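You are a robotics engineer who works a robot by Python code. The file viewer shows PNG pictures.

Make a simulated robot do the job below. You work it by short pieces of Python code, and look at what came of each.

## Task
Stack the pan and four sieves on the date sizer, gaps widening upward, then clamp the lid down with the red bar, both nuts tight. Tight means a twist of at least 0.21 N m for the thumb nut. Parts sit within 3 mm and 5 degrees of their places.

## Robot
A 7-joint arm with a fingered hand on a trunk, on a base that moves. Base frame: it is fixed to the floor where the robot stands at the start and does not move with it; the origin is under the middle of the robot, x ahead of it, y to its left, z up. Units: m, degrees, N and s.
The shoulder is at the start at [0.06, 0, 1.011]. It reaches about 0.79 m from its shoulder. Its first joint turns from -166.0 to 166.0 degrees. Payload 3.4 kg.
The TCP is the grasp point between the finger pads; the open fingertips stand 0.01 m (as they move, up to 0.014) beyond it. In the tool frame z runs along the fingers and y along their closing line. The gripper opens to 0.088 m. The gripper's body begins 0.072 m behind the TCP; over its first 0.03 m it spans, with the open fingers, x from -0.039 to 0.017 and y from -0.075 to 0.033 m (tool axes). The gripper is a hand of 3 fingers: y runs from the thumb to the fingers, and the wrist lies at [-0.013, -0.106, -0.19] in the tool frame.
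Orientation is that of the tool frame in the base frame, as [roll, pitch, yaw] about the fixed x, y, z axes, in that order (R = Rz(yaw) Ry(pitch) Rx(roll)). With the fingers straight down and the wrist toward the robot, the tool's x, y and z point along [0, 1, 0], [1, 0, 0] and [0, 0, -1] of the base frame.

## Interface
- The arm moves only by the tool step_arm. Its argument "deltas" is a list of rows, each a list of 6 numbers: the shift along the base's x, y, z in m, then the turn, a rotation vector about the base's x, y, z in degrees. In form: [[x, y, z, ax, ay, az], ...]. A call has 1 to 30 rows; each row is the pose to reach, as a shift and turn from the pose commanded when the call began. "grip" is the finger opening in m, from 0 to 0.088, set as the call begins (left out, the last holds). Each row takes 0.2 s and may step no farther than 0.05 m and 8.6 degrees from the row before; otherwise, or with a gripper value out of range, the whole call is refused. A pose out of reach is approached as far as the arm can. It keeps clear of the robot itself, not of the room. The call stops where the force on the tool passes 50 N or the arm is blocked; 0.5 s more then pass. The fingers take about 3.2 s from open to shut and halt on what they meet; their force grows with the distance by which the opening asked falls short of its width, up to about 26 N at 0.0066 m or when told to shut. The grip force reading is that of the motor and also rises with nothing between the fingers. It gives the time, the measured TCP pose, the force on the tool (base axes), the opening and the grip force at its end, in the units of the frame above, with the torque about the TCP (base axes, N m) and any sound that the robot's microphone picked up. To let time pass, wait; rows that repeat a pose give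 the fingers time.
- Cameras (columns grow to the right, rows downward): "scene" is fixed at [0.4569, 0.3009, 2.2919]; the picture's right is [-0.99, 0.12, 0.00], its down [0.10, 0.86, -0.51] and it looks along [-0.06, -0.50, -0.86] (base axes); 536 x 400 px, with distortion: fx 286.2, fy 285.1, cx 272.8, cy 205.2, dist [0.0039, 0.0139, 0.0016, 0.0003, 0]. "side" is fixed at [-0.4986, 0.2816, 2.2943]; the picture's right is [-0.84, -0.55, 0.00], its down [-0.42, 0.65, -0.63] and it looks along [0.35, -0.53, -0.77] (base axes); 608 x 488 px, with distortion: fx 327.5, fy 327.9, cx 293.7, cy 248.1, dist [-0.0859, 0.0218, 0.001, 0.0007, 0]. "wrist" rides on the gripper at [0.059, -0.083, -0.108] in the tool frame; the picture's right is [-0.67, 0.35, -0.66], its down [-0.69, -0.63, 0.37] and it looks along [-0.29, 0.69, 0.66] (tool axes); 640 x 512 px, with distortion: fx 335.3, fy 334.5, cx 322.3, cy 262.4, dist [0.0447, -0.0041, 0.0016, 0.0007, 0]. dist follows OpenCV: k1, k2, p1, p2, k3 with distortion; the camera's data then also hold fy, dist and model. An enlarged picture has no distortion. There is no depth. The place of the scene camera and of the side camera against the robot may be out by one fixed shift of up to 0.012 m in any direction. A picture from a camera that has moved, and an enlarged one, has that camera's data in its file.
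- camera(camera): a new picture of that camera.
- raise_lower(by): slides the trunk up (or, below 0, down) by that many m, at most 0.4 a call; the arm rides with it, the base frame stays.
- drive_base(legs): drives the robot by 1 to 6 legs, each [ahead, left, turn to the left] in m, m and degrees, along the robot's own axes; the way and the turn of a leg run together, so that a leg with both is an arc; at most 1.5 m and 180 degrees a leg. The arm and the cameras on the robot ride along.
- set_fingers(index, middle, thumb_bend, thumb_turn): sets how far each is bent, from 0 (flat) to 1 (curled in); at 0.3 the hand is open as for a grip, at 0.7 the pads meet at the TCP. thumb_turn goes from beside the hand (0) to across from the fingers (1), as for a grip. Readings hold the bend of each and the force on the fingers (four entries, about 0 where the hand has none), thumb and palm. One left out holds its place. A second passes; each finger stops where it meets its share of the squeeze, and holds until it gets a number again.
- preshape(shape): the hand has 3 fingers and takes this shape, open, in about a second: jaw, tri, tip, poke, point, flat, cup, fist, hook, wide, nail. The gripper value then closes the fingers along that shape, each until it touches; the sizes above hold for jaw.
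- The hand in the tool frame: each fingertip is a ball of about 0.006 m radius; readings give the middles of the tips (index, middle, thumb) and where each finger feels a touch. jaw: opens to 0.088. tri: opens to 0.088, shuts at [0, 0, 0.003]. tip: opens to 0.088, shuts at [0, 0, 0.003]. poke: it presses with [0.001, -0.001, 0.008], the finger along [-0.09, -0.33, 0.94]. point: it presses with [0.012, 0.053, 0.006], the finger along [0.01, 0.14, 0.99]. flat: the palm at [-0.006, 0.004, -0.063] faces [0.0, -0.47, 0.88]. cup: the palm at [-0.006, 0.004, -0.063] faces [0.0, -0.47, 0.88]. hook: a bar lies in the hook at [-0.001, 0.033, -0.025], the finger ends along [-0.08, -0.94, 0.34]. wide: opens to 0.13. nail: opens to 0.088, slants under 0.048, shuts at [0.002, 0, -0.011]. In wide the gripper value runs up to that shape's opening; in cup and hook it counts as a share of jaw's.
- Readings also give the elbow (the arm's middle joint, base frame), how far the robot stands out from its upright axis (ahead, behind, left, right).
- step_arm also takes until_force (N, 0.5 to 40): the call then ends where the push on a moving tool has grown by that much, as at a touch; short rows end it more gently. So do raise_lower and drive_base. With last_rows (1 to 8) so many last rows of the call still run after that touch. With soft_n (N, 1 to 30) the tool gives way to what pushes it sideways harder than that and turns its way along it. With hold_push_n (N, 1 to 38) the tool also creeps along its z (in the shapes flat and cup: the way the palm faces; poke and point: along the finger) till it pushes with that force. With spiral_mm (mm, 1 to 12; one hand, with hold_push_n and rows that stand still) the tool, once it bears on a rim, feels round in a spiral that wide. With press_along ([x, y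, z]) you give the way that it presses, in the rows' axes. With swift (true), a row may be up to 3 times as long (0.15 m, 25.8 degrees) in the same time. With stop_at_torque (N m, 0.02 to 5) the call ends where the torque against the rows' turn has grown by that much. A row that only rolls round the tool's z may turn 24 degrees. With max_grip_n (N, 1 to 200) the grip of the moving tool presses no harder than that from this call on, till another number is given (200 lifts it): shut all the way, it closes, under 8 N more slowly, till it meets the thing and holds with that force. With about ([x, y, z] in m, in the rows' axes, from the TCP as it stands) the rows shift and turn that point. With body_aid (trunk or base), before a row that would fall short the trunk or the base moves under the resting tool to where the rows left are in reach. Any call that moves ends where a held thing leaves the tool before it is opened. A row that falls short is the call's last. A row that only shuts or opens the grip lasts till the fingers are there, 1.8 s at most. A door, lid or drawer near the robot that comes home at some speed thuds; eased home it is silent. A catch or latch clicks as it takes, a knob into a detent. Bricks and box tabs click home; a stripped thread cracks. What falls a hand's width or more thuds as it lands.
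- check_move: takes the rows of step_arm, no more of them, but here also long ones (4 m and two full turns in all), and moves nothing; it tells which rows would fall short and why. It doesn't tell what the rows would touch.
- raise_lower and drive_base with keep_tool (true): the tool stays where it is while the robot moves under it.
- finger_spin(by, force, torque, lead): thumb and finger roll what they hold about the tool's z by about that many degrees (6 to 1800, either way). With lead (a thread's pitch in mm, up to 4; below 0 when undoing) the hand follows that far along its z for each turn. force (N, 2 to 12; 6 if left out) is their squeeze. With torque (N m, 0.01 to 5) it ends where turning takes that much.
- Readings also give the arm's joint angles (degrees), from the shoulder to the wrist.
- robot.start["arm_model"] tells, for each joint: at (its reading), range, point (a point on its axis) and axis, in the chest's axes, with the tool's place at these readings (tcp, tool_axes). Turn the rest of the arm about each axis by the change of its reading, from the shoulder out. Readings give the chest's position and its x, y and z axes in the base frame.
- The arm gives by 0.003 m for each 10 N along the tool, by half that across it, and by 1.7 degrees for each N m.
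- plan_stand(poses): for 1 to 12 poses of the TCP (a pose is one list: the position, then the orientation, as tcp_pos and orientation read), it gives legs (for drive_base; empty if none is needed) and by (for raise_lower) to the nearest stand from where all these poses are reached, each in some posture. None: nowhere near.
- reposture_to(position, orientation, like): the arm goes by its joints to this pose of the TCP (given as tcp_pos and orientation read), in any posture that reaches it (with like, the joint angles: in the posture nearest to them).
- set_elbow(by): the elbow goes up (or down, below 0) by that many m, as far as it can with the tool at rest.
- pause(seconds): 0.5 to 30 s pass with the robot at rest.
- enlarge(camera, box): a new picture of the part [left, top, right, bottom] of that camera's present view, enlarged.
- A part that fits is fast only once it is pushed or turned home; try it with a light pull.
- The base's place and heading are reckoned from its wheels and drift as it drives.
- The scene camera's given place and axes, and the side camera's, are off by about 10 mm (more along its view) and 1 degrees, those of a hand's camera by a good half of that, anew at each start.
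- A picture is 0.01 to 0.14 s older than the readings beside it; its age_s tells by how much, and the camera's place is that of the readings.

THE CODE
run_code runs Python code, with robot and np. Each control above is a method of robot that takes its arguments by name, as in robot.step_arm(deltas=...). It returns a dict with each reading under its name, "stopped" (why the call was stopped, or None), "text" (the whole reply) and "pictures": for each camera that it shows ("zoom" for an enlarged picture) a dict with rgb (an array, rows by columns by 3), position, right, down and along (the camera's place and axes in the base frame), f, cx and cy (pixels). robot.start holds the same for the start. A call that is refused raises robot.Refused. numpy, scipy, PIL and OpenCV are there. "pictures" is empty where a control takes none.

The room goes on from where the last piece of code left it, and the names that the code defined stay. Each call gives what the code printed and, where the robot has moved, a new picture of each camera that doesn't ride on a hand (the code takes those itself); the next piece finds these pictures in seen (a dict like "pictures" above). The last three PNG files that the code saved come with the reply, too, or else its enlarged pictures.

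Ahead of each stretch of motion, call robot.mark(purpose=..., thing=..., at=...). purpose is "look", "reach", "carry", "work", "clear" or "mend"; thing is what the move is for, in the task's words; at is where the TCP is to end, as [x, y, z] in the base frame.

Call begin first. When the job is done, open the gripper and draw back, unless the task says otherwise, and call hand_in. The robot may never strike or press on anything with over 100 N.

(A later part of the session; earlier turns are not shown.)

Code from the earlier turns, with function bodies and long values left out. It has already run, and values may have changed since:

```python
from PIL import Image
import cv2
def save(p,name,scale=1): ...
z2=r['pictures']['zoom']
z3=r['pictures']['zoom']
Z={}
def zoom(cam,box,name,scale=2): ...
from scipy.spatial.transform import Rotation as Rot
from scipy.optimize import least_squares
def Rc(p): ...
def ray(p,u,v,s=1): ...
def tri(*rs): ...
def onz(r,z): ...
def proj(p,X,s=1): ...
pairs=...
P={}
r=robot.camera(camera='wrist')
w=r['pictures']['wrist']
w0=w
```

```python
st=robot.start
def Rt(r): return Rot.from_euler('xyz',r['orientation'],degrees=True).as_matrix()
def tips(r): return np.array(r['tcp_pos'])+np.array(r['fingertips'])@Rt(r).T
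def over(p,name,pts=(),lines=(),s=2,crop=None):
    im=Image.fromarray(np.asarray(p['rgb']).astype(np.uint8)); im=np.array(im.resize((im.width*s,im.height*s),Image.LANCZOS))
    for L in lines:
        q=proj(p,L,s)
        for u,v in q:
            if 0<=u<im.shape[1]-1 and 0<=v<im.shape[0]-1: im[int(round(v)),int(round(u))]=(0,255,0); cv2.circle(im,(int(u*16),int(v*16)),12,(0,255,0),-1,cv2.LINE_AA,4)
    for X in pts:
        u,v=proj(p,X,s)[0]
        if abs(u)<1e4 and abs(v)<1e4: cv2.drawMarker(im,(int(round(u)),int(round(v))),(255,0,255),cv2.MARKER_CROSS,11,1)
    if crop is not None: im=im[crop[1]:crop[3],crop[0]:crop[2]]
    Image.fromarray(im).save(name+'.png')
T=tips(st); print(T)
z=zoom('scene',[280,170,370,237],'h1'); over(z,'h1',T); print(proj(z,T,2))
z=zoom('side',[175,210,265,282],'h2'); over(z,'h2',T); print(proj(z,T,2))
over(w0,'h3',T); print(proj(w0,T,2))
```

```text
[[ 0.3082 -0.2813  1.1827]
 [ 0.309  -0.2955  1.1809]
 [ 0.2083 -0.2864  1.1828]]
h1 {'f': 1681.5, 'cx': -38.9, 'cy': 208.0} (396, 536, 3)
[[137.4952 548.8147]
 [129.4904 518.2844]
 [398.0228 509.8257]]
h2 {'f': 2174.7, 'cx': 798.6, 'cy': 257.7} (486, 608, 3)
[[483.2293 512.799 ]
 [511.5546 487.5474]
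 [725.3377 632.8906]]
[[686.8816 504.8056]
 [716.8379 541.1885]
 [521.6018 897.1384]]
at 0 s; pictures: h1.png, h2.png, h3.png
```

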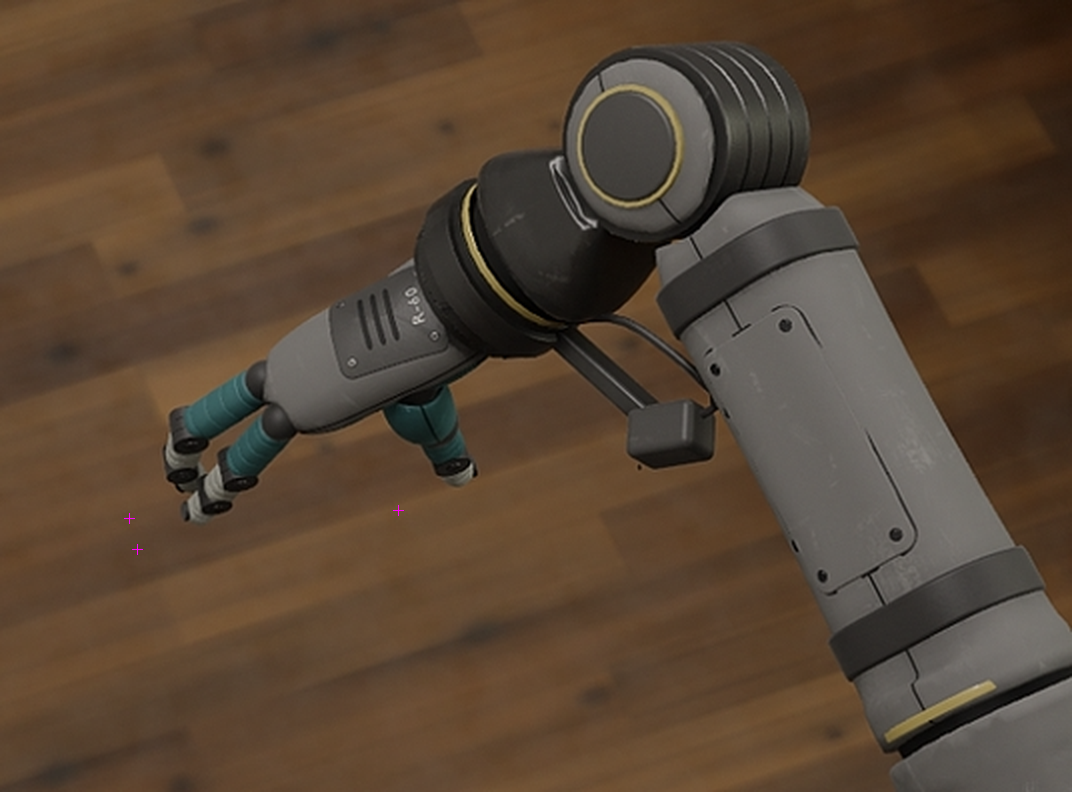

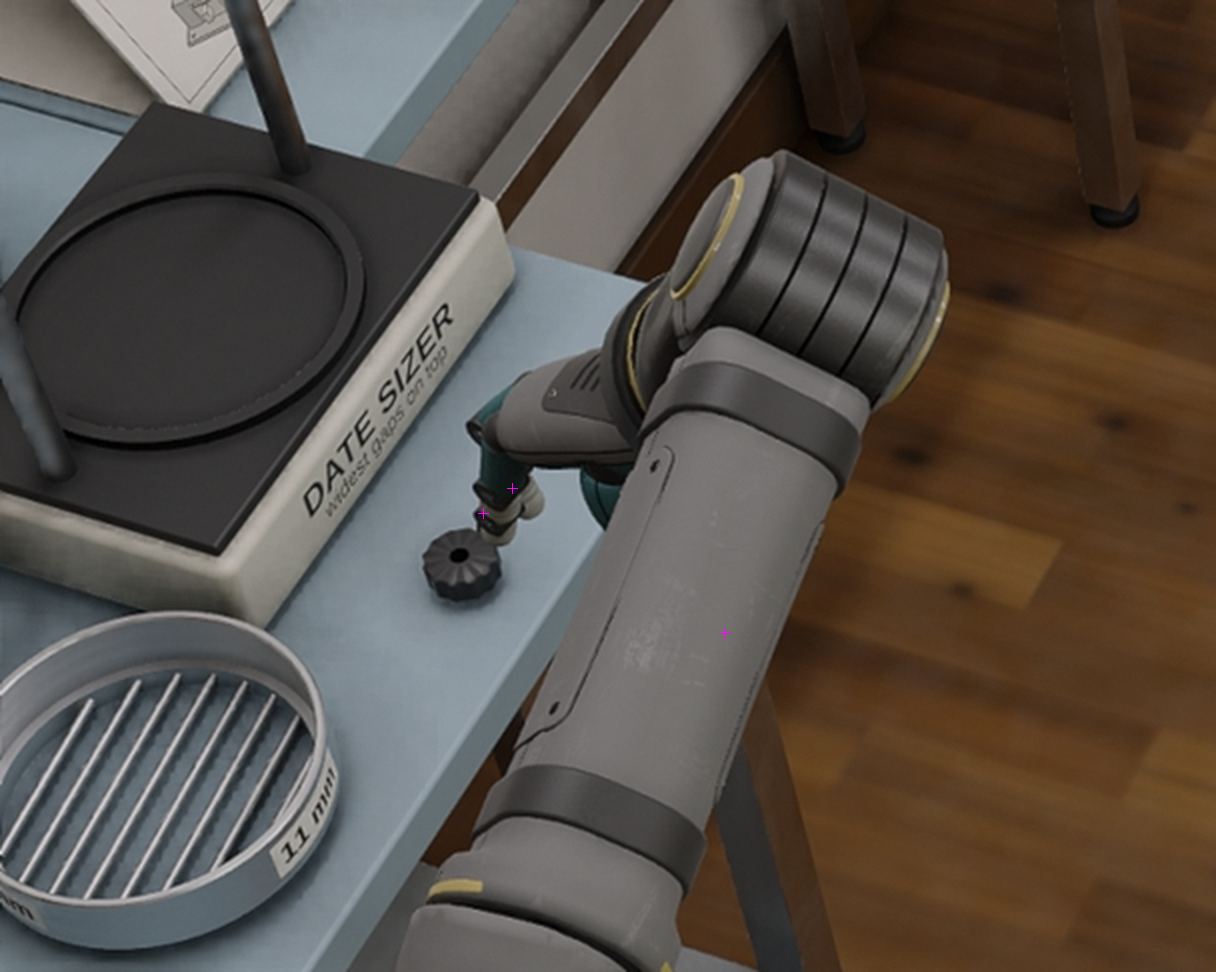

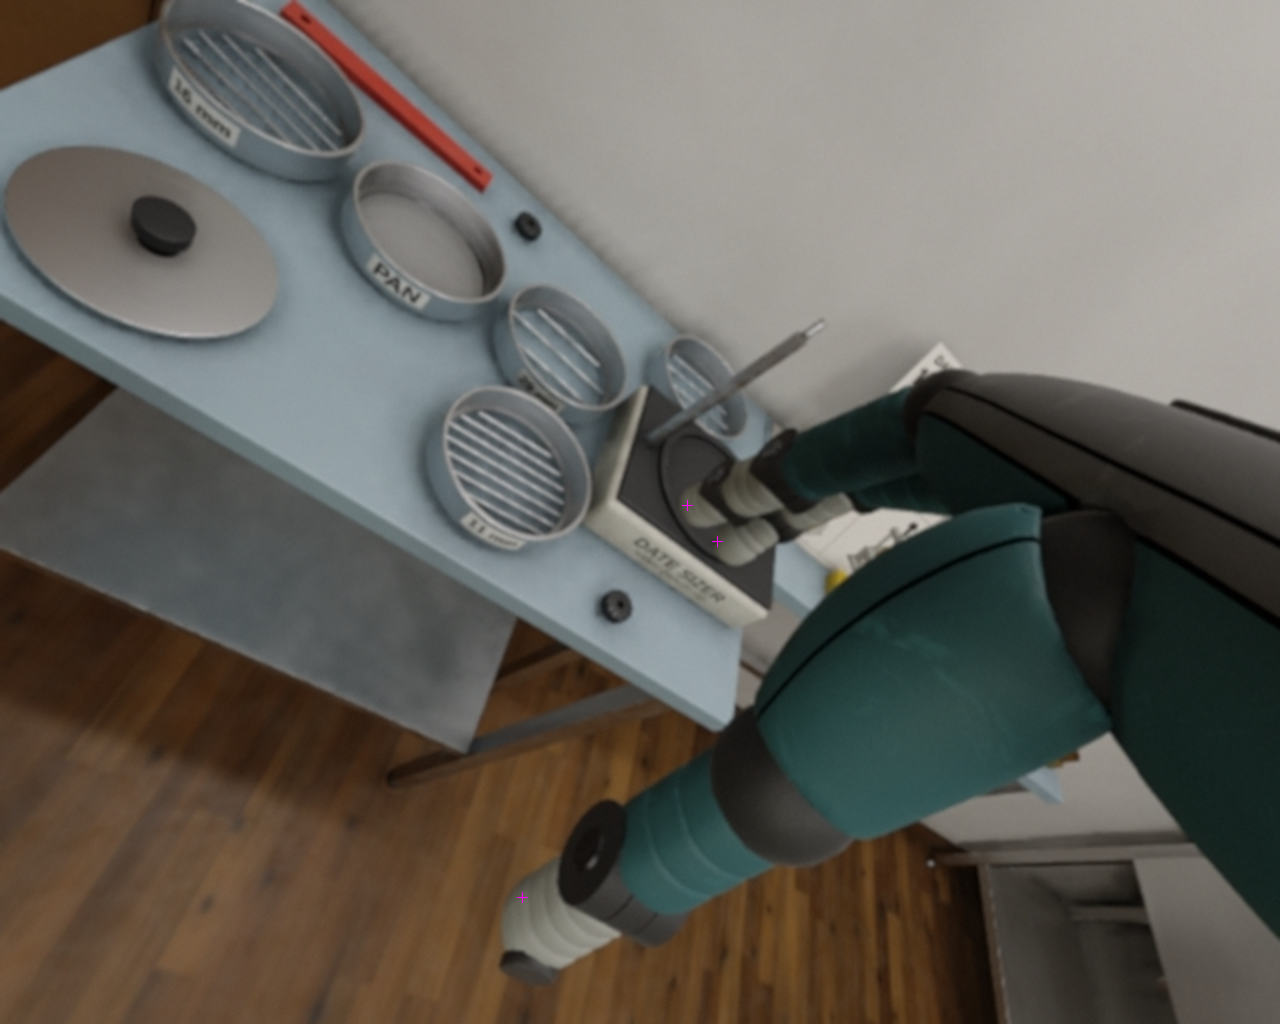

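```python
CAM={'s1':'side','s2':'side','s3':'side','h2':'side','c1':'scene','c2':'scene','c3':'scene','h1':'scene','w1':'wrist','w2':'wrist','w3':'wrist','w0':'wrist'}
Z['w0']=w0
obs=[]
for k,(a,b) in pairs.items():
    obs+= [(a[0],k,a[1],a[2],1.5),(b[0],k,b[1],b[2],1.5)]
obs+=[('w1','postNearTop',947,115,2),('w1','postNearSh',884,157,2),('w1','nutA',400,874,1.5),('w1','pl1',398,584,2),('w1','pl2',484,283,2),('w1','pl3',806,884,2),
('w2','barH1',600,159,1.5),('w2','nutB',771,324,1.5),('w2','barc1',651,178,2),('w2','barc2',628,213,2),('w3','barH2',880,60,1.5),('w3','barc3',851,7,2),('w3','barc4',815,35,3),('w3','knob',470,632,3),
('c1','postFarBase',552,274,3),('c1','postNearBase',638,598,3),('s1','postFarBase',839,369,3),('s1','postNearBase',605,669,3),('w1','postNearBase',477,436,3)]
fixed_obs=[('h1',T[0],198,513,4),('h1',T[1],189,482,5),('h1',T[2],459,475,5),('h2',T[0],499,531,4),('h2',T[1],528,506,4),('w1',T[0],618,605,15),('w1',T[1],712,706,15),('w0',T[2],545,935,12)]
def corr(p,c):
    q=dict(p); R=Rc(p); q['position']=np.array(p['position'])+R.T@c[:3]
    R2=Rot.from_rotvec(c[3:6]).as_matrix()@R
    U,_,Vt=np.linalg.svd(R2); R2=U@Vt
    q['right'],q['down'],q['along']=R2; return q
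P['postFarBase']=np.r_[P['postFarSh'][:2],0.9];P['postNearBase']=np.r_[P['postNearSh'][:2],0.9]
names=list(P); cams=['scene','side','wrist']
def unpack(x): return {c:x[6*i:6*i+6] for i,c in enumerate(cams)},{n:x[18+3*i:21+3*i] for i,n in enumerate(names)}
def struct(Q):
    r=[]
    for grp in (['postFarTop','postNearTop'],['postFarSh','postNearSh'],['nutA','nutB'],['barH1','barH2','barc1','barc2','barc3','barc4'],['pl1','pl2','pl3','pl4','postFarBase','postNearBase']):
        for g in grp[1:]: r.append((Q[g][2]-Q[grp[0]][2])/0.0002)
    for s in('Far','Near'):
        for g in('Sh','Base'): r+=list((Q['post'+s+g][:2]-Q['post'+s+'Top'][:2])/0.0002)
    r.append((np.linalg.norm(Q['barH1']-Q['barH2'])-np.linalg.norm(Q['postFarTop']-Q['postNearTop']))/0.0003)
    return r
def res(x):
    C,Q=unpack(x); V={k:corr(Z[k],C[CAM[k]]) for k in CAM}; r=[]
    for k,n,u,v,s in obs: r+=list((proj(V[k],Q[n],2)[0]-[u,v])/s)
    for k,X,u,v,s in fixed_obs: r+=list((proj(V[k],X,2)[0]-[u,v])/s)
    for c in cams:
        sp,sa=(0.004,0.4) if c=='wrist' else (0.011,0.7)
        r+=list(C[c][:3]/sp)+list(np.degrees(C[c][3:])/sa)
    return np.array(r+struct(Q))
sol=least_squares(res,np.r_[np.zeros(18),np.concatenate([P[n] for n in names])],x_scale=0.01)
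C,Q=unpack(sol.x); print(sol.cost,len(sol.fun))
cov=np.linalg.inv(sol.jac.T@sol.jac); sd=np.sqrt(np.diag(cov)); _,SQ=unpack(sd)
for c in cams: print(c,C[c][:3],np.degrees(C[c][3:]))
for n in names: print(n,Q[n],SQ[n])
print(np.round(sol.fun[:2*len(obs)+16].reshape(-1,2).T,1))
```

```text
24.186545498774265 162
scene [-0.0107  0.001  -0.0083] [0.5745 0.5687 0.0399]
side [-0.0077 -0.0063  0.0096] [ 0.0866  0.0135 -0.3265]
wrist [-0.0043  0.001   0.0053] [-0.4742 -0.1982 -0.1828]
postFarTop [ 0.7614 -0.5538  1.0819] [0.0033 0.003  0.0021]
postNearTop [ 0.7194 -0.3659  1.0819] [0.0029 0.0023 0.0021]
postFarSh [ 0.7614 -0.5538  1.0585] [0.0033 0.003  0.0022]
postNearSh [ 0.7194 -0.3659  1.0585] [0.0029 0.0023 0.0022]
nutA [ 0.5731 -0.4434  0.8211] [0.0024 0.0023 0.0037]
nutB [ 0.8946 -0.1182  0.8211] [0.0042 0.003  0.0037]
barH1 [ 0.8925 -0.0412  0.8146] [0.0042 0.0031 0.0037]
barH2 [0.8404 0.1441 0.8147] [0.0043 0.0034 0.0037]
knob [0.5262 0.0068 0.8387] [0.0025 0.002  0.0031]
pl1 [ 0.6317 -0.3701  0.8631] [0.0026 0.0021 0.0033]
pl2 [ 0.7959 -0.3328  0.8631] [0.0034 0.0026 0.0033]
pl3 [ 0.6795 -0.5855  0.8631] [0.0031 0.0031 0.0033]
pl4 [ 0.8446 -0.548   0.8631] [0.0039 0.0034 0.0033]
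barc1 [ 0.9098 -0.0537  0.8146] [0.0043 0.0032 0.0037]
barc2 [ 0.8836 -0.0607  0.8146] [0.0042 0.0031 0.0037]
barc3 [0.8486 0.1635 0.8146] [0.0043 0.0036 0.0037]
barc4 [0.8222 0.1562 0.8146] [0.0042 0.0034 0.0037]
postFarBase [ 0.7613 -0.5538  0.8631] [0.0033 0.003  0.0033]
postNearBase [ 0.7195 -0.3659  0.8632] [0.0029 0.0023 0.0033]
[[ 0.6 -0.3 -0.1 -0.1 -0.1  0.2 -0.2 -0.1  0.7 -0.2 -0.7  0.1 -0.1 -0.3  0.2 -0.1 -0.7  1.  -0.6  0.5 -0.1  1.  -0.6 -0.2  0.2  0.2  0.2  0.3  0.8
  -0.8  0.3  0.1 -0.4 -0.1  0.2  0.7  0.8 -0.6 -0.3 -0.5 -0.1  0.1 -0.1  0.   0.5  0.  -0.8 -0.1 -1.1 -1.2 -0.2  0.9 -1.  -0.   0.2 -0.4  0.3  0.1
   0.2 -0.6 -0.3]
 [-0.1  0.1 -0.2  0.7  0.2 -0.3  0.5  0.1  0.9  0.4  0.7 -0.9  0.6 -0.2  0.8  0.5 -1.4  1.2 -0.3 -1.  -1.2 -0.1 -0.2  0.  -0.8  0.8 -0.5 -0.4  0.8
  -0.3 -0.4  0.5 -0.2 -0.8  0.   0.3 -0.4 -0.3 -1.1  1.   0.1  0.1 -1.  -0.4  0.5 -0.1 -0.3  1.   0.1  0.4  0.8  0.5  1.3 -0.3 -0.1 -0.3  0.2 -0.
   0.2  0.2 -1.4]]
at 0 s; pictures: none, as the robot has not moved
```

```python
V={k:corr(Z[k],C[CAM[k]]) for k in CAM}
def circ(c,r,n=120,R=None):
    a=np.linspace(0,2*np.pi,n,endpoint=False); L=np.c_[r*np.cos(a),r*np.sin(a),0*a]
    return np.array(c)+(L if R is None else L@R.T)
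def fitc(pts,z0=0.84):
    rs=[ray(V[k],u,v,2) for k,l in pts.items() for u,v in l]
    c0=np.mean([onz(r,z0) for r in rs],0)
    f=lambda x:[np.linalg.norm(onz(r,x[2])[:2]-x[:2])-x[3] for r in rs]
    s=least_squares(f,np.r_[c0,0.07],x_scale=0.01); return s.x,np.std(s.fun)
rims={
'pan':{'c3':[(280,150),(410,280),(576,110)],'c2':[(525,514),(346,700),(682,660)],'s3':[(538,272),(750,97),(867,195),(660,362)],'w2':[(212,230),(320,137),(688,470),(570,574),(400,513)]},
's11':{'c2':[(634,245),(805,88),(945,220),(780,378)],'s2':[(708,440),(930,280),(1066,400),(850,564)],'w1':[(50,290),(315,560),(170,694)],'w2':[(650,853),(494,1000)]},
's16':{'c3':[(311,500),(490,310),(620,460),(445,641)],'s3':[(254,560),(490,362),(610,470),(375,657)],'w3':[(481,70),(1041,355),(930,440)]},
's22':{'c1':[(80,620),(255,460),(386,575),(205,735)],'s1':[(198,495),(400,355),(320,589)],'w1':[(570,151),(526,215),(741,360),(695,425)]},
's29':{'c2':[(276,370),(445,197),(593,330),(420,504)],'s2':[(364,345),(585,176),(719,285),(495,448)],'w1':[(108,90),(180,13),(413,255),(330,344)],'w2':[(704,610),(800,521),(1074,810),(980,918)]},
'lid':{'c3':[(694,285),(850,124),(993,270),(835,434)],'s3':[(699,655),(920,461),(1053,575),(820,770)],'w3':[(35,595),(260,432),(790,810),(570,970)]},
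'ringin':{'c1':[(449,445),(605,303),(738,410),(580,560)],'s1':[(765,394),(888,485),(690,629),(567,530)],'w1':[(585,418),(524,490)]},
'ringout':{'c1':[(432,450),(605,286),(754,410),(580,574)],'s1':[(765,379),(905,480),(690,642)],'w1':[(580,396),(509,490)]},
'knob':{'c3':[(805,267),(840,229),(875,265),(839,303)],'s3':[(816,596),(865,548),(904,583),(855,623)],'w3':[(381,610),(435,570),(560,660),(505,696)]},
}
F={}
for k,v in rims.items():
    F[k],e=fitc(v); print(k,F[k],round(e,4))
over(V['w2'],'a',lines=[circ(F[k][:3],F[k][3]) for k in F]+[circ(F['pan'][:3]-[0,0,0.031],F['pan'][3]+0.0015)])
over(V['s2'],'b',lines=[circ(F[k][:3],F[k][3]) for k in F]+[circ(F['pan'][:3]-[0,0,0.031],F['pan'][3]+0.0015)])
# table
print(tri(ray(V['s1'],385,262,2),ray(V['c1'],1,440,2)))
for zt in (0.80,0.805):
  print([onz(ray(V['c1'],917,171,2),zt),onz(ray(V['c3'],1072,463,2),zt),onz(ray(V['c3'],1072,368,2),zt),onz(ray(V['c3'],180,790,2),zt),onz(ray(V['c3'],82,790,2),zt),onz(ray(V['c1'],1,440,2),zt)])
def z_at(r,xy):
    o,d=r; t=np.dot(np.array(xy[:2])-o[:2],d[:2])/np.dot(d[:2],d[:2]); return o+t*d
print('bar bottom',z_at(ray(V['w2'],613,234,2),Q['barc2']))
```

```text
pan [ 0.7298 -0.0839  0.8425  0.0741] 0.0006
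s11 [ 0.5963 -0.2825  0.8426  0.074 ] 0.0004
s16 [0.7131 0.0815 0.843  0.0741] 0.0004
s22 [ 0.9208 -0.4015  0.8416  0.0737] 0.0007
s29 [ 0.7658 -0.2441  0.8415  0.074 ] 0.0009
lid [0.5263 0.006  0.8158 0.0754] 0.0002
ringin [ 0.7377 -0.4595  0.869   0.0714] 0.0008
ringout [ 0.7375 -0.4588  0.8715  0.0799] 0.0006
knob [0.5263 0.0061 0.8398 0.0179] 0.0007
(array([ 1.0589, -0.5243,  0.7999]), [0.00011160349405419768, 0.00011160349405420616])
[array([ 0.574 , -0.6338,  0.8   ]), array([0.4222, 0.1045, 0.8   ]), array([0.4167, 0.0603, 0.8   ]), array([0.8563, 0.2005, 0.8   ]), array([0.9022, 0.1954, 0.8   ]), array([ 1.0589, -0.5241,  0.8   ])]
[array([ 0.5736, -0.6307,  0.805 ]), array([0.4223, 0.1052, 0.805 ]), array([0.4169, 0.0611, 0.805 ]), array([0.855 , 0.2008, 0.805 ]), array([0.9008, 0.1957, 0.805 ]), array([ 1.0569, -0.5213,  0.805 ])]
bar bottom [ 0.8837 -0.0608  0.8038]
at 0 s; pictures: a.png, b.png
```

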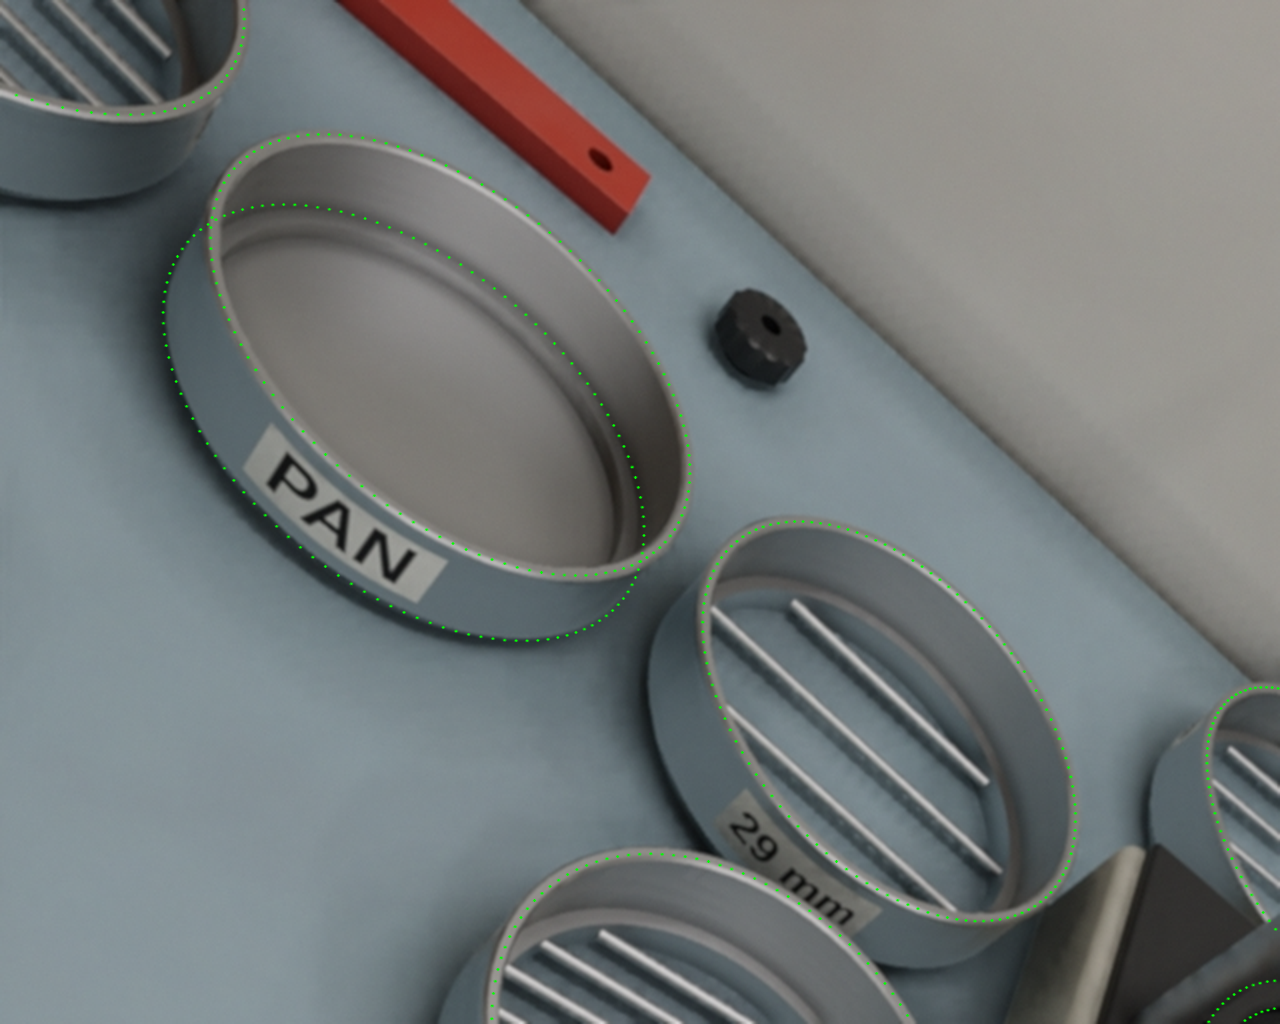

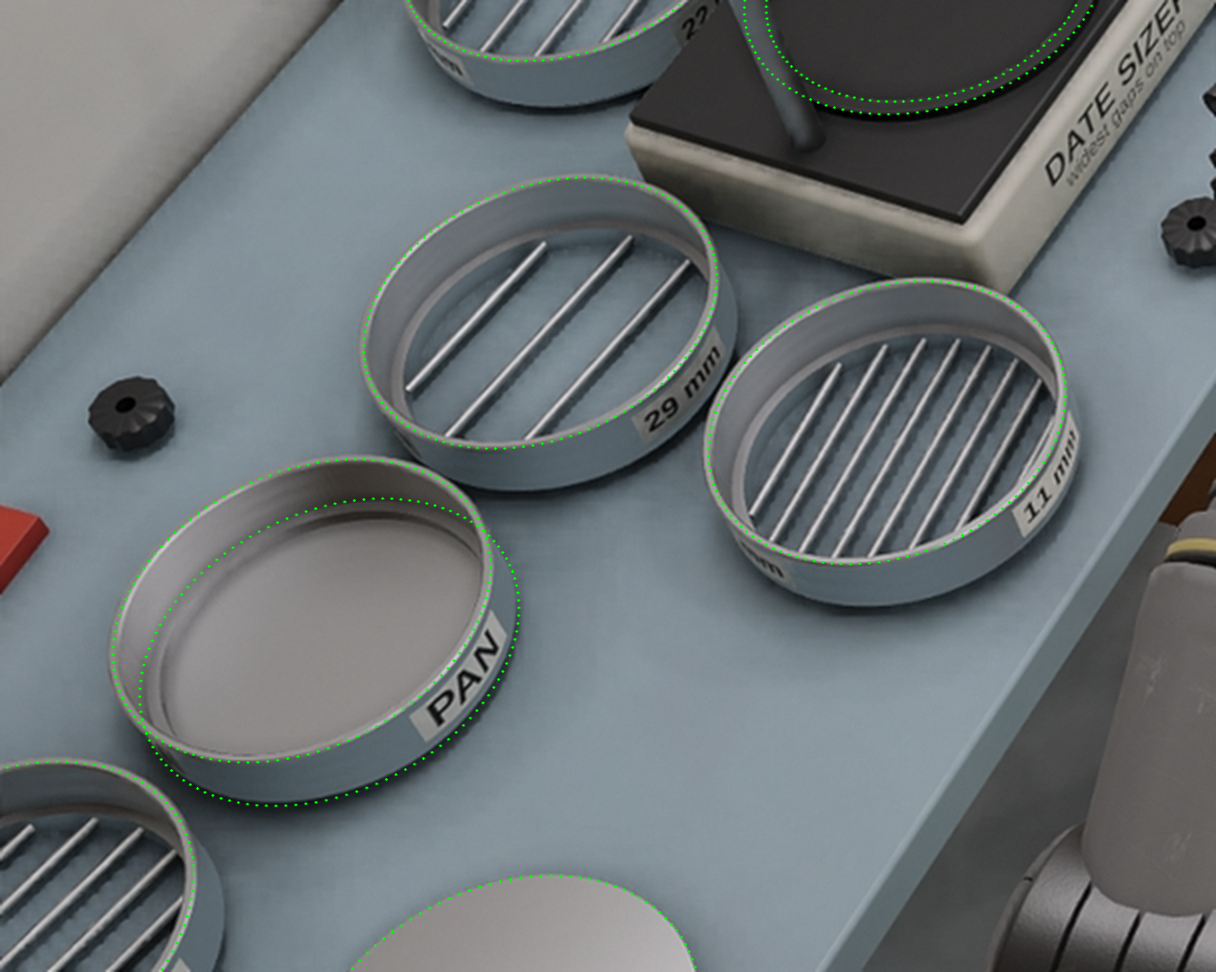

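```python
z=zoom('scene',[255,235,415,355],'b1'); CAM['b1']='scene'
z=zoom('side',[150,280,330,470],'b2'); CAM['b2']='side'
z=zoom('wrist',[0,170,380,460],'b3'); CAM['b3']='wrist'
V={k:corr(Z[k],C[CAM[k]]) for k in CAM}
```

```text
b1 {'f': 943.9, 'cx': 63.4, 'cy': -98.3} (396, 536, 3)
b2 {'f': 792.2, 'cx': 441.6, 'cy': -77.3} (486, 608, 3)
b3 {'f': 581.5, 'cx': 540.1, 'cy': 167.4} (512, 640, 3)
at 0 s; pictures: b1.png, b2.png, b3.png
```

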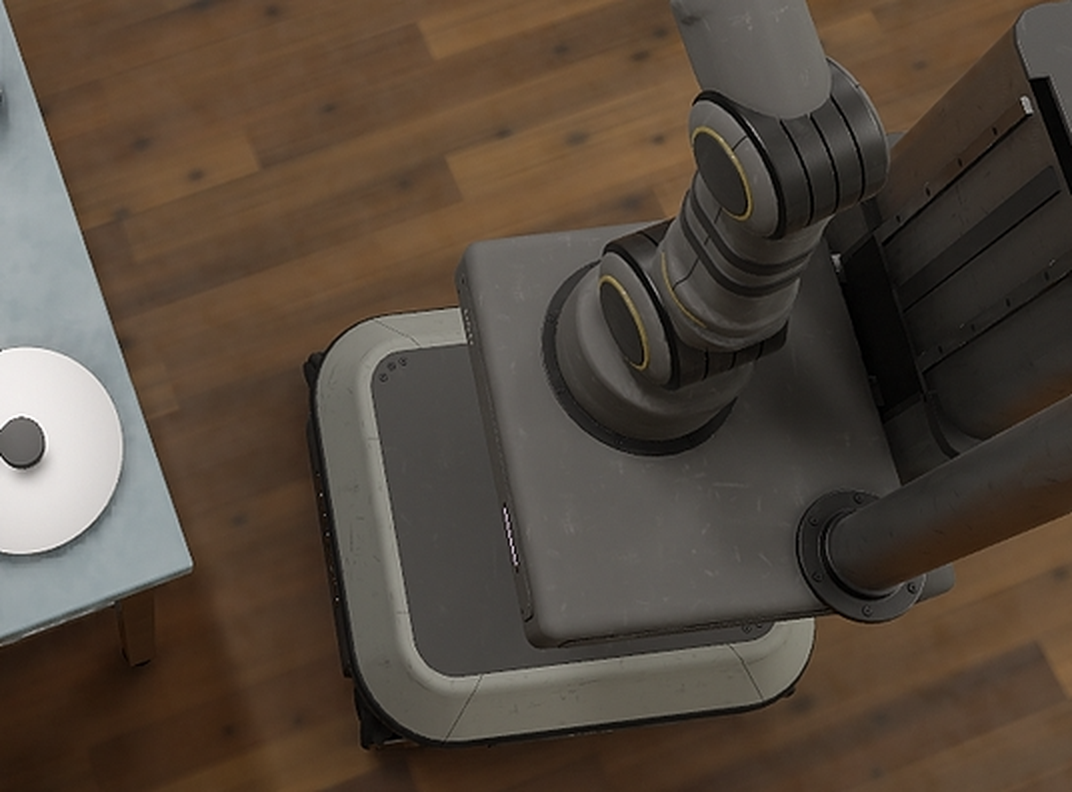

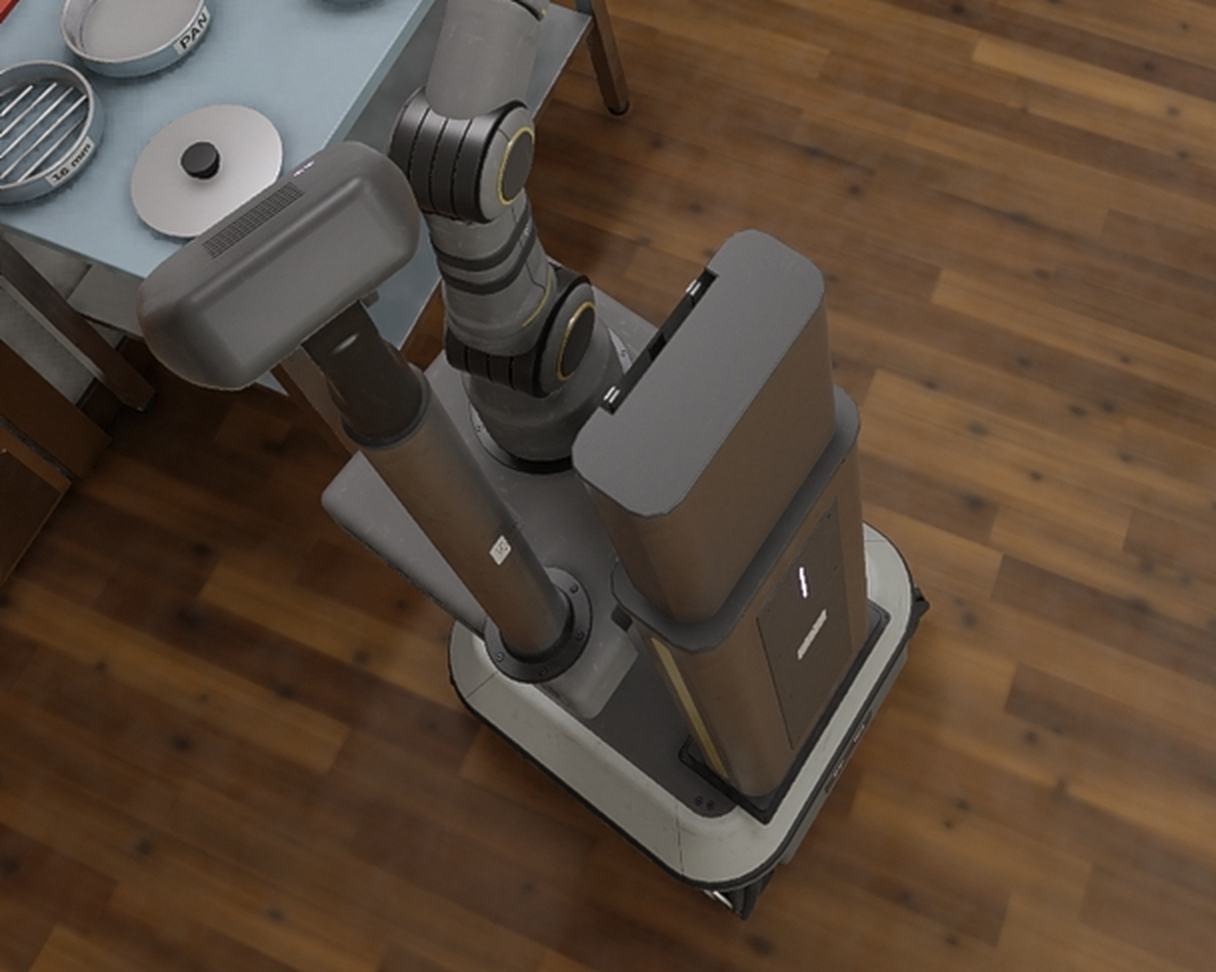

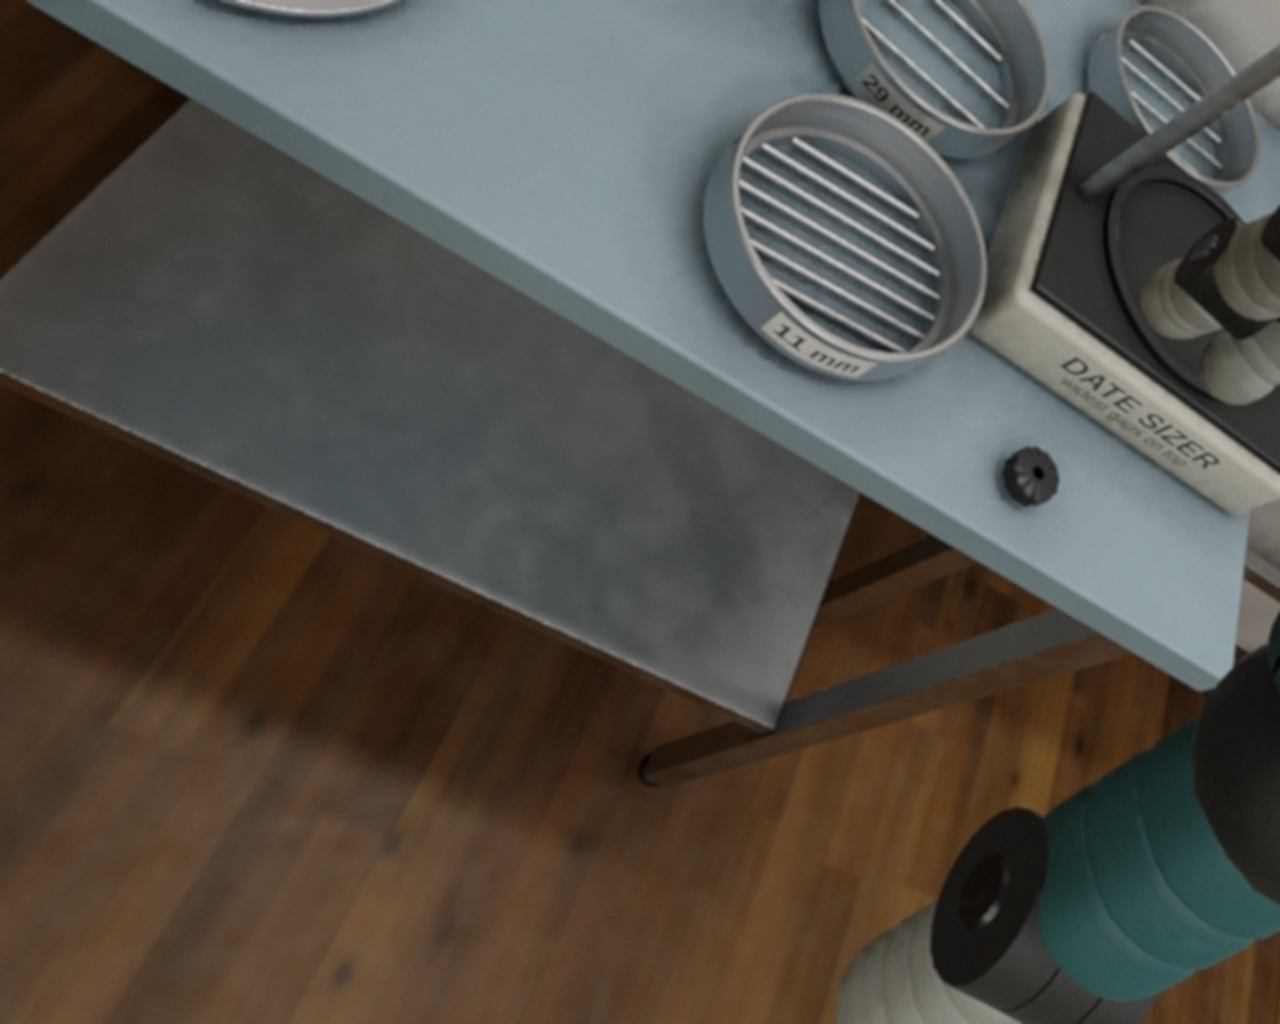

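```python
d=Q['postNearTop']-Q['postFarTop']; TH=np.degrees(np.arctan2(d[1],d[0]))-90; print('sizer yaw',TH,np.linalg.norm(d))
def Rz(a): return Rot.from_euler('z',a,degrees=True).as_matrix()
RT=Rz(TH)
def ab(p): return RT.T@np.array(p[:3])
def W(a,b,z): return RT@np.array([a,b,z])
print('leg',ab(onz(ray(V['b3'],652,771,2),0)),ab(onz(ray(V['b2'],618,105,2),0)),ab(onz(ray(V['b1'],138,655,2),0)))
X,e=tri(ray(V['b3'],775,727,2),ray(V['b2'],592,14,2)); print('shelf',ab(X),e)
X,e=tri(ray(V['b1'],540,636,2),ray(V['b2'],322,494,2)); print('platform',X,e)
for k in F: print(k,ab(F[k]))
for k in ['nutA','nutB','barH1','barH2','postNearTop','postFarTop']: print(k,ab(Q[k]))
print('wall',ab([0.9015,0.1955,0]),ab([1.058,-0.522,0]))
# poster corners
CAM['z2']='scene';Z['z2']=z2;CAM['z3']='side';Z['z3']=z3
V={k:corr(Z[k],C[CAM[k]]) for k in CAM}
X,e=tri(ray(V['z2'],161,287),ray(V['w1'],1255,170,2)); print('poster top',ab(X),e)
X,e=tri(ray(V['c1'],362,309,2),ray(V['s1'],735,325,2)); print('poster bottom',ab(X),e)
# rod directions
for n,k,a,b in [('s11','c2',(764,132),(857,353)),('s16','c3',(449,346),(465,626)),('s22','c1',(223,510),(273,714)),('s29','c2',(398,253),(431,491))]:
    d=onz(ray(V[k],*b,2),0.81)-onz(ray(V[k],*a,2),0.81); print(n,np.degrees(np.arctan2(d[1],d[0]))-90-TH)
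AM=robot.start['arm_model']
def fk(q):
    R=np.eye(3); t=np.zeros(3); pts=[]
    for i in range(7):
        p=np.array(AM['point'][i]); ax=np.array(AM['axis'][i]); ax/=np.linalg.norm(ax)
        pts.append(R@p+t)
        Ri=Rot.from_rotvec(ax*np.radians(q[i]-AM['at'][i])).as_matrix()
        t=t+R@(p-Ri@p); R=R@Ri
    return R@np.array(AM['tcp'])+t, R@np.array(AM['tool_axes']).T, np.array(pts)
RD=np.array([[0,1,0],[1,0,0],[0,0,-1.]])
def TR(yaw,pitch=0):
    "tool down; yaw relative to bench normal; pitch>0 tips the fingers forward (toward tool y)"
    return Rz(TH+yaw)@Rot.from_euler('y',-pitch,degrees=True).as_matrix()@RD
lo,hi=np.array(AM['range']).T
def ik(p,R,chest,hd,q0):
    Rb=Rz(hd); pl=Rb.T@(p-chest); Rl=Rb.T@R
    def f(q):
        a,b,_=fk(q); return np.r_[(a-pl)*1000,Rot.from_matrix(b@Rl.T).as_rotvec()*300,(q[2])*0.01,(q-q0)*0.001]
    s=least_squares(f,np.clip(q0,lo+1,hi-1),bounds=(lo,hi)); return s.x,np.linalg.norm(s.fun[:6])
SZ=(Q['postNearTop']+Q['postFarTop'])/2
def rimpose(c,yaw,z): R=TR(yaw); p=np.array(c[:3])-0.074*R[:,1]; p[2]=z; return p,R
poses={'pan':rimpose(F['pan'],0,0.822),'panP':rimpose(SZ,0,0.88),'s11':rimpose(F['s11'],-30,0.822),'s11b':rimpose(F['s11'],0,0.822),'s16':rimpose(F['s16'],0,0.822),'s22':rimpose(F['s22'],-65,0.822),'s29':rimpose(F['s29'],0,0.822),'top':rimpose(SZ,0,1.12),
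'lid':(F['knob'][:3]-[0,0,0.008],TR(0)),'bar':((Q['barH1']+Q['barH2'])/2,TR(3)),'barP':(SZ+[0,0,0.03],TR(0)),'nutA':(Q['nutA'],TR(-30)),'nutB':(Q['nutB'],TR(0)),'far':(Q['postFarTop']+[0,0,0.03],TR(-30)),'near':(Q['postNearTop']+[0,0,0.03],TR(-20))}
for (a,b) in [(0.16,-0.28)]:
  ch=W(a,b,1.012); print(a,b,ch)
  for k,(p,R) in poses.items():
    q,e=ik(p,R,ch,TH,np.array([10,30,0,90,0,30,-90.])); wr=p+R@[-0.013,-0.106,-0.19]
    print(k,np.round(q),round(e,1),round(np.linalg.norm(wr-ch-RT@[0.06,0,0]),3))
```

```text
sizer yaw 12.574412181018118 0.19251718622749045
leg [ 0.4576 -0.7036  0.    ] [ 0.4626 -0.7087  0.    ] [ 0.4562 -0.0216  0.    ]
shelf [ 0.4437 -0.679   0.3241] [0.0012786759683850947, 0.0012786759683851572]
platform [0.1736 0.1794 0.8496] [0.0017475576546822386, 0.0017475576546821772]
pan [ 0.6941 -0.2408  0.8425]
s11 [ 0.5205 -0.4056  0.8426]
s16 [ 0.7138 -0.0757  0.843 ]
s22 [ 0.8113 -0.5923  0.8416]
s29 [ 0.6943 -0.405   0.8415]
lid [ 0.515  -0.1088  0.8158]
ringin [ 0.62   -0.6091  0.869 ]
ringout [ 0.6199 -0.6083  0.8715]
knob [ 0.515  -0.1086  0.8398]
nutA [ 0.4629 -0.5575  0.8211]
nutB [ 0.8474 -0.3101  0.8211]
barH1 [ 0.8621 -0.2345  0.8146]
barH2 [ 0.8516 -0.0423  0.8147]
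postNearTop [ 0.6225 -0.5138  1.0819]
postFarTop [ 0.6225 -0.7063  1.0819]
wall [ 0.9224 -0.0055  0.    ] [ 0.919  -0.7398  0.    ]
poster top [ 0.8774 -0.7538  1.0632] [0.0021181209463280912, 0.0021181209463281407]
poster bottom [ 0.7243 -0.7539  0.8099] [0.002136855102223842, 0.002136855102223964]
s11 5.416738920106084
s16 -9.976536399338869
s22 2.1830689395894325
s29 -4.862818037643635
0.16 -0.28 [ 0.2171 -0.2385  1.012 ]
pan [ -5.  15.   1. 133.  36.  -5. -32.] 0.0 0.295
panP [ 57.  25.  -0. 103.  50.  42. -92.] 0.0 0.413
s11 [-65.   3. -84. 147. -45.   6.  56.] 72.9 0.146
s11b [134.  52.  88. 147. -67.  23.   3.] 40.8 0.184
s16 [-32.  26.  -1. 115. -71.  19.  96.] 0.0 0.367
s22 [ 16.  56.  -1.  62. -40.  43.  73.] 0.0 0.527
s29 [  25.   19.    0.  126.   88.   15. -108.] 0.0 0.325
top [ 57.  15.  -0.  71.  32.  74. -61.] 0.0 0.506
lid [-40.   5.   0. 144. -87.  23. 120.] 0.0 0.247
bar [-13.  63.  -1.  51. -11.  30.  18.] 0.0 0.546
barP [ 49.  27.  -0.  56.  29.  73. -52.] 0.0 0.538
nutA [  58.   12.   -1.  137.   99.   17. -123.] 0.0 0.277
nutB [  4.  56.  -1.  63.   8.  24. -11.] 0.0 0.523
far [ 52.  43.  -0.  31.  14.  72. -22.] 0.0 0.57
near [ 35.   4.  -0.  86.  11.  54. -19.] 0.0 0.466
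at 0 s; pictures: none, as the robot has not moved
```

```python
def totool(X,r): return Rt(r).T@(X-np.array(r['tcp_pos']))
for n,l in {'PIP':[('w1',808,452),('h1',241,483),('h2',484,496)],'DIP':[('w1',657,527),('h1',217,507),('h2',483,526)],'tip':[('w1',618,605),('h1',198,513),('h2',499,531)],'thIP':[('w0',590,851),('h1',455,468)]}.items():
    X,e=tri(*[ray(V[k],u,v,2) for k,u,v in l]); print(n,totool(X,st),np.array(e))
S={'r':st}
def show(r):
    S['r']=r
    print('t',r['t'],'ab',ab(r['tcp_pos']),'ori',r['orientation'],'F',r['ft_force'],'T',r['torque'],'gap',r['finger_gap'],'gf',r['gripper_force'],'stop',r['stopped'])
    for l in r['text'].split('\n'):
        if l.split(':')[0] not in st: print('   >',l)
    return r
goal=W(0.0,-0.31,0); leg=Rz(-TH/2)@goal
robot.mark(purpose='reach',thing='pan',at=[float(x) for x in rimpose(F['pan'],0,0.824)[0]])
r=show(robot.drive_base(legs=[[float(leg[0]),float(leg[1]),float(TH)]])); print(r['text'],goal)
w=robot.camera(camera='wrist')['pictures']['wrist']; save(w,'w.png',2)
```

```text
PIP [ 0.0136  0.0373 -0.0329] [0.0011 0.0009 0.0013]
DIP [ 0.012   0.0444 -0.0124] [0.0009 0.0012 0.0014]
tip [0.0049 0.0493 0.0016] [0.0002 0.0002 0.0003]
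thIP [ 0.0075 -0.0459 -0.017 ] [0.0003 0.0003]
t 2.3 ab [ 0.2614 -0.5786  1.184 ] ori [179.9, -0.1, 102.7] F [-0.5, 0.2, 0.0] T [0.01, -0.04, 0.02] gap 0.0877 gf 0.1 stop None
t: 2.3
tcp_pos: [0.3811, -0.5078, 1.184]
orientation: [179.9, -0.1, 102.7]
ft_force: [-0.5, 0.2, 0.0]
torque: [0.01, -0.04, 0.02]
finger_gap: 0.0877
gripper_force: 0.1
shape: jaw
bend: [0.3, 0.3, 0.3, 0.97]
finger forces: [0.0, 0.0, 0.0, 0.0, 0.0, 0.1]
fingertips: [[0.0046, 0.0492, 0.0017], [-0.0096, 0.05, 0.0035], [-0.0003, -0.0507, 0.0016]]
joint angles: [76.5, -3.7, 3.8, 81.3, 35.4, 89.8, -68.8]
elbow: [0.133, -0.2856, 1.2736]
trunk travel left (down, up): [-0.484, 0.106]
robot x, y, heading: [0.0663, -0.288, 12.8]
stands out: [0.323, 0.245, 0.262, 0.344]
chest position: [0.0656, -0.2863, 1.0113]
chest axes: [[0.9754, 0.2205, 0.0007], [-0.2205, 0.9754, 0.0], [-0.0007, -0.0002, 1.0]] [ 0.0675 -0.3026  0.    ]
at 2 s; pictures: scene, side, w.png
```

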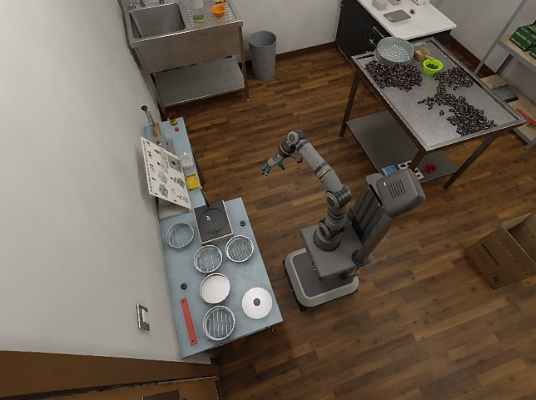

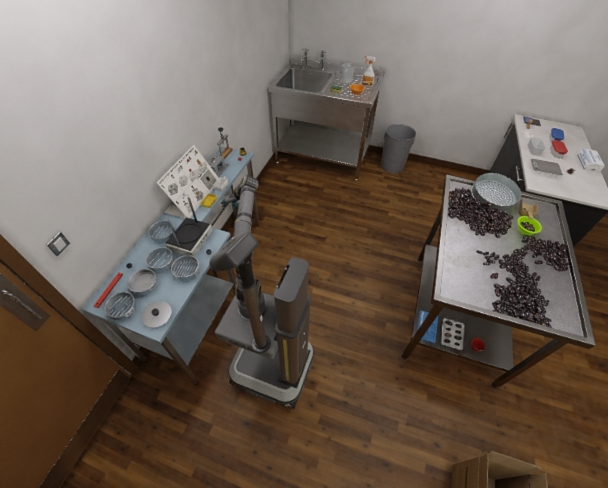

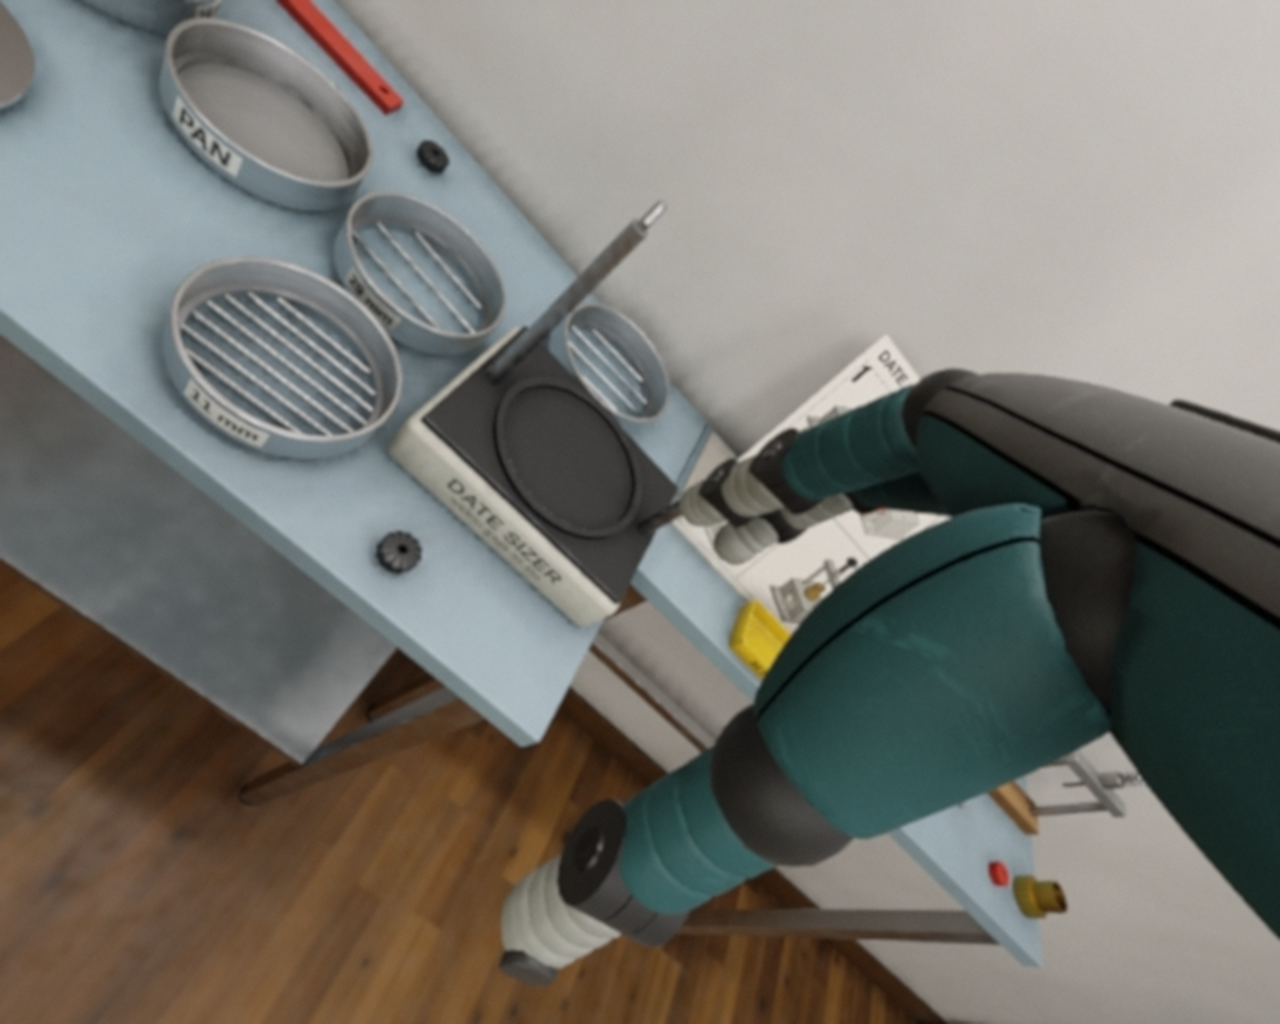

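```python
STAND={k:0 for k in CAM}; RD_={k:st for k in CAM}; cur={'stand':1}
def shot(cam,box,name,sv=True):
    r=robot.enlarge(camera=cam,box=[int(round(b)) for b in box]) if box is not None else robot.camera(camera=cam)
    z=r['pictures']['zoom' if box is not None else cam]; Z[name]=z; CAM[name]=cam; STAND[name]=cur['stand']; RD_[name]=S['r']
    V[name]=corr(z,C[cam])
    if sv: save(z,name+'.png',2)
    return z
def model(): return [circ(F[k][:3],F[k][3]) for k in F]
shot('wrist',[170,90,380,320],'w4'); shot('wrist',[70,0,300,240],'w5'); shot('scene',[245,120,335,187],'h4')
for k in('w4','w5'):
    print(k,{n:np.round(proj(V[k],Q[n],2)[0]).tolist() for n in Q})
print(proj(V['h4'],tips(S['r']),2), proj(V['h1'],T,2))
```

```text
w4 {'postFarTop': [1289.0, 548.0], 'postNearTop': [903.0, 70.0], 'postFarSh': [1231.0, 580.0], 'postNearSh': [851.0, 122.0], 'nutA': [317.0, 833.0], 'nutB': [398.0, -47.0], 'barH1': [288.0, -180.0], 'barH2': [-73.0, -562.0], 'knob': [-805.0, -422.0], 'pl1': [364.0, 538.0], 'pl2': [590.0, 333.0], 'pl3': [797.0, 955.0], 'pl4': [931.0, 696.0], 'barc1': [332.0, -156.0], 'barc2': [299.0, -143.0], 'barc3': [-85.0, -598.0], 'barc4': [-133.0, -596.0], 'postFarBase': [852.0, 790.0], 'postNearBase': [520.0, 452.0]}
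w5 {'postFarTop': [1653.0, 908.0], 'postNearTop': [1277.0, 444.0], 'postFarSh': [1596.0, 940.0], 'postNearSh': [1227.0, 495.0], 'nutA': [708.0, 1186.0], 'nutB': [787.0, 330.0], 'barH1': [680.0, 201.0], 'barH2': [328.0, -170.0], 'knob': [-383.0, -35.0], 'pl1': [753.0, 899.0], 'pl2': [973.0, 699.0], 'pl3': [1175.0, 1304.0], 'pl4': [1305.0, 1053.0], 'barc1': [722.0, 224.0], 'barc2': [691.0, 237.0], 'barc3': [318.0, -206.0], 'barc4': [271.0, -204.0], 'postFarBase': [1228.0, 1144.0], 'postNearBase': [906.0, 815.0]}
[[239.0002 676.7229]
 [226.416  653.034 ]
 [465.9992 601.7843]] [[197.8795 511.8602]
 [189.7781 481.5389]
 [457.1279 473.3753]]
at 2 s; pictures: w4.png, w5.png, h4.png
```

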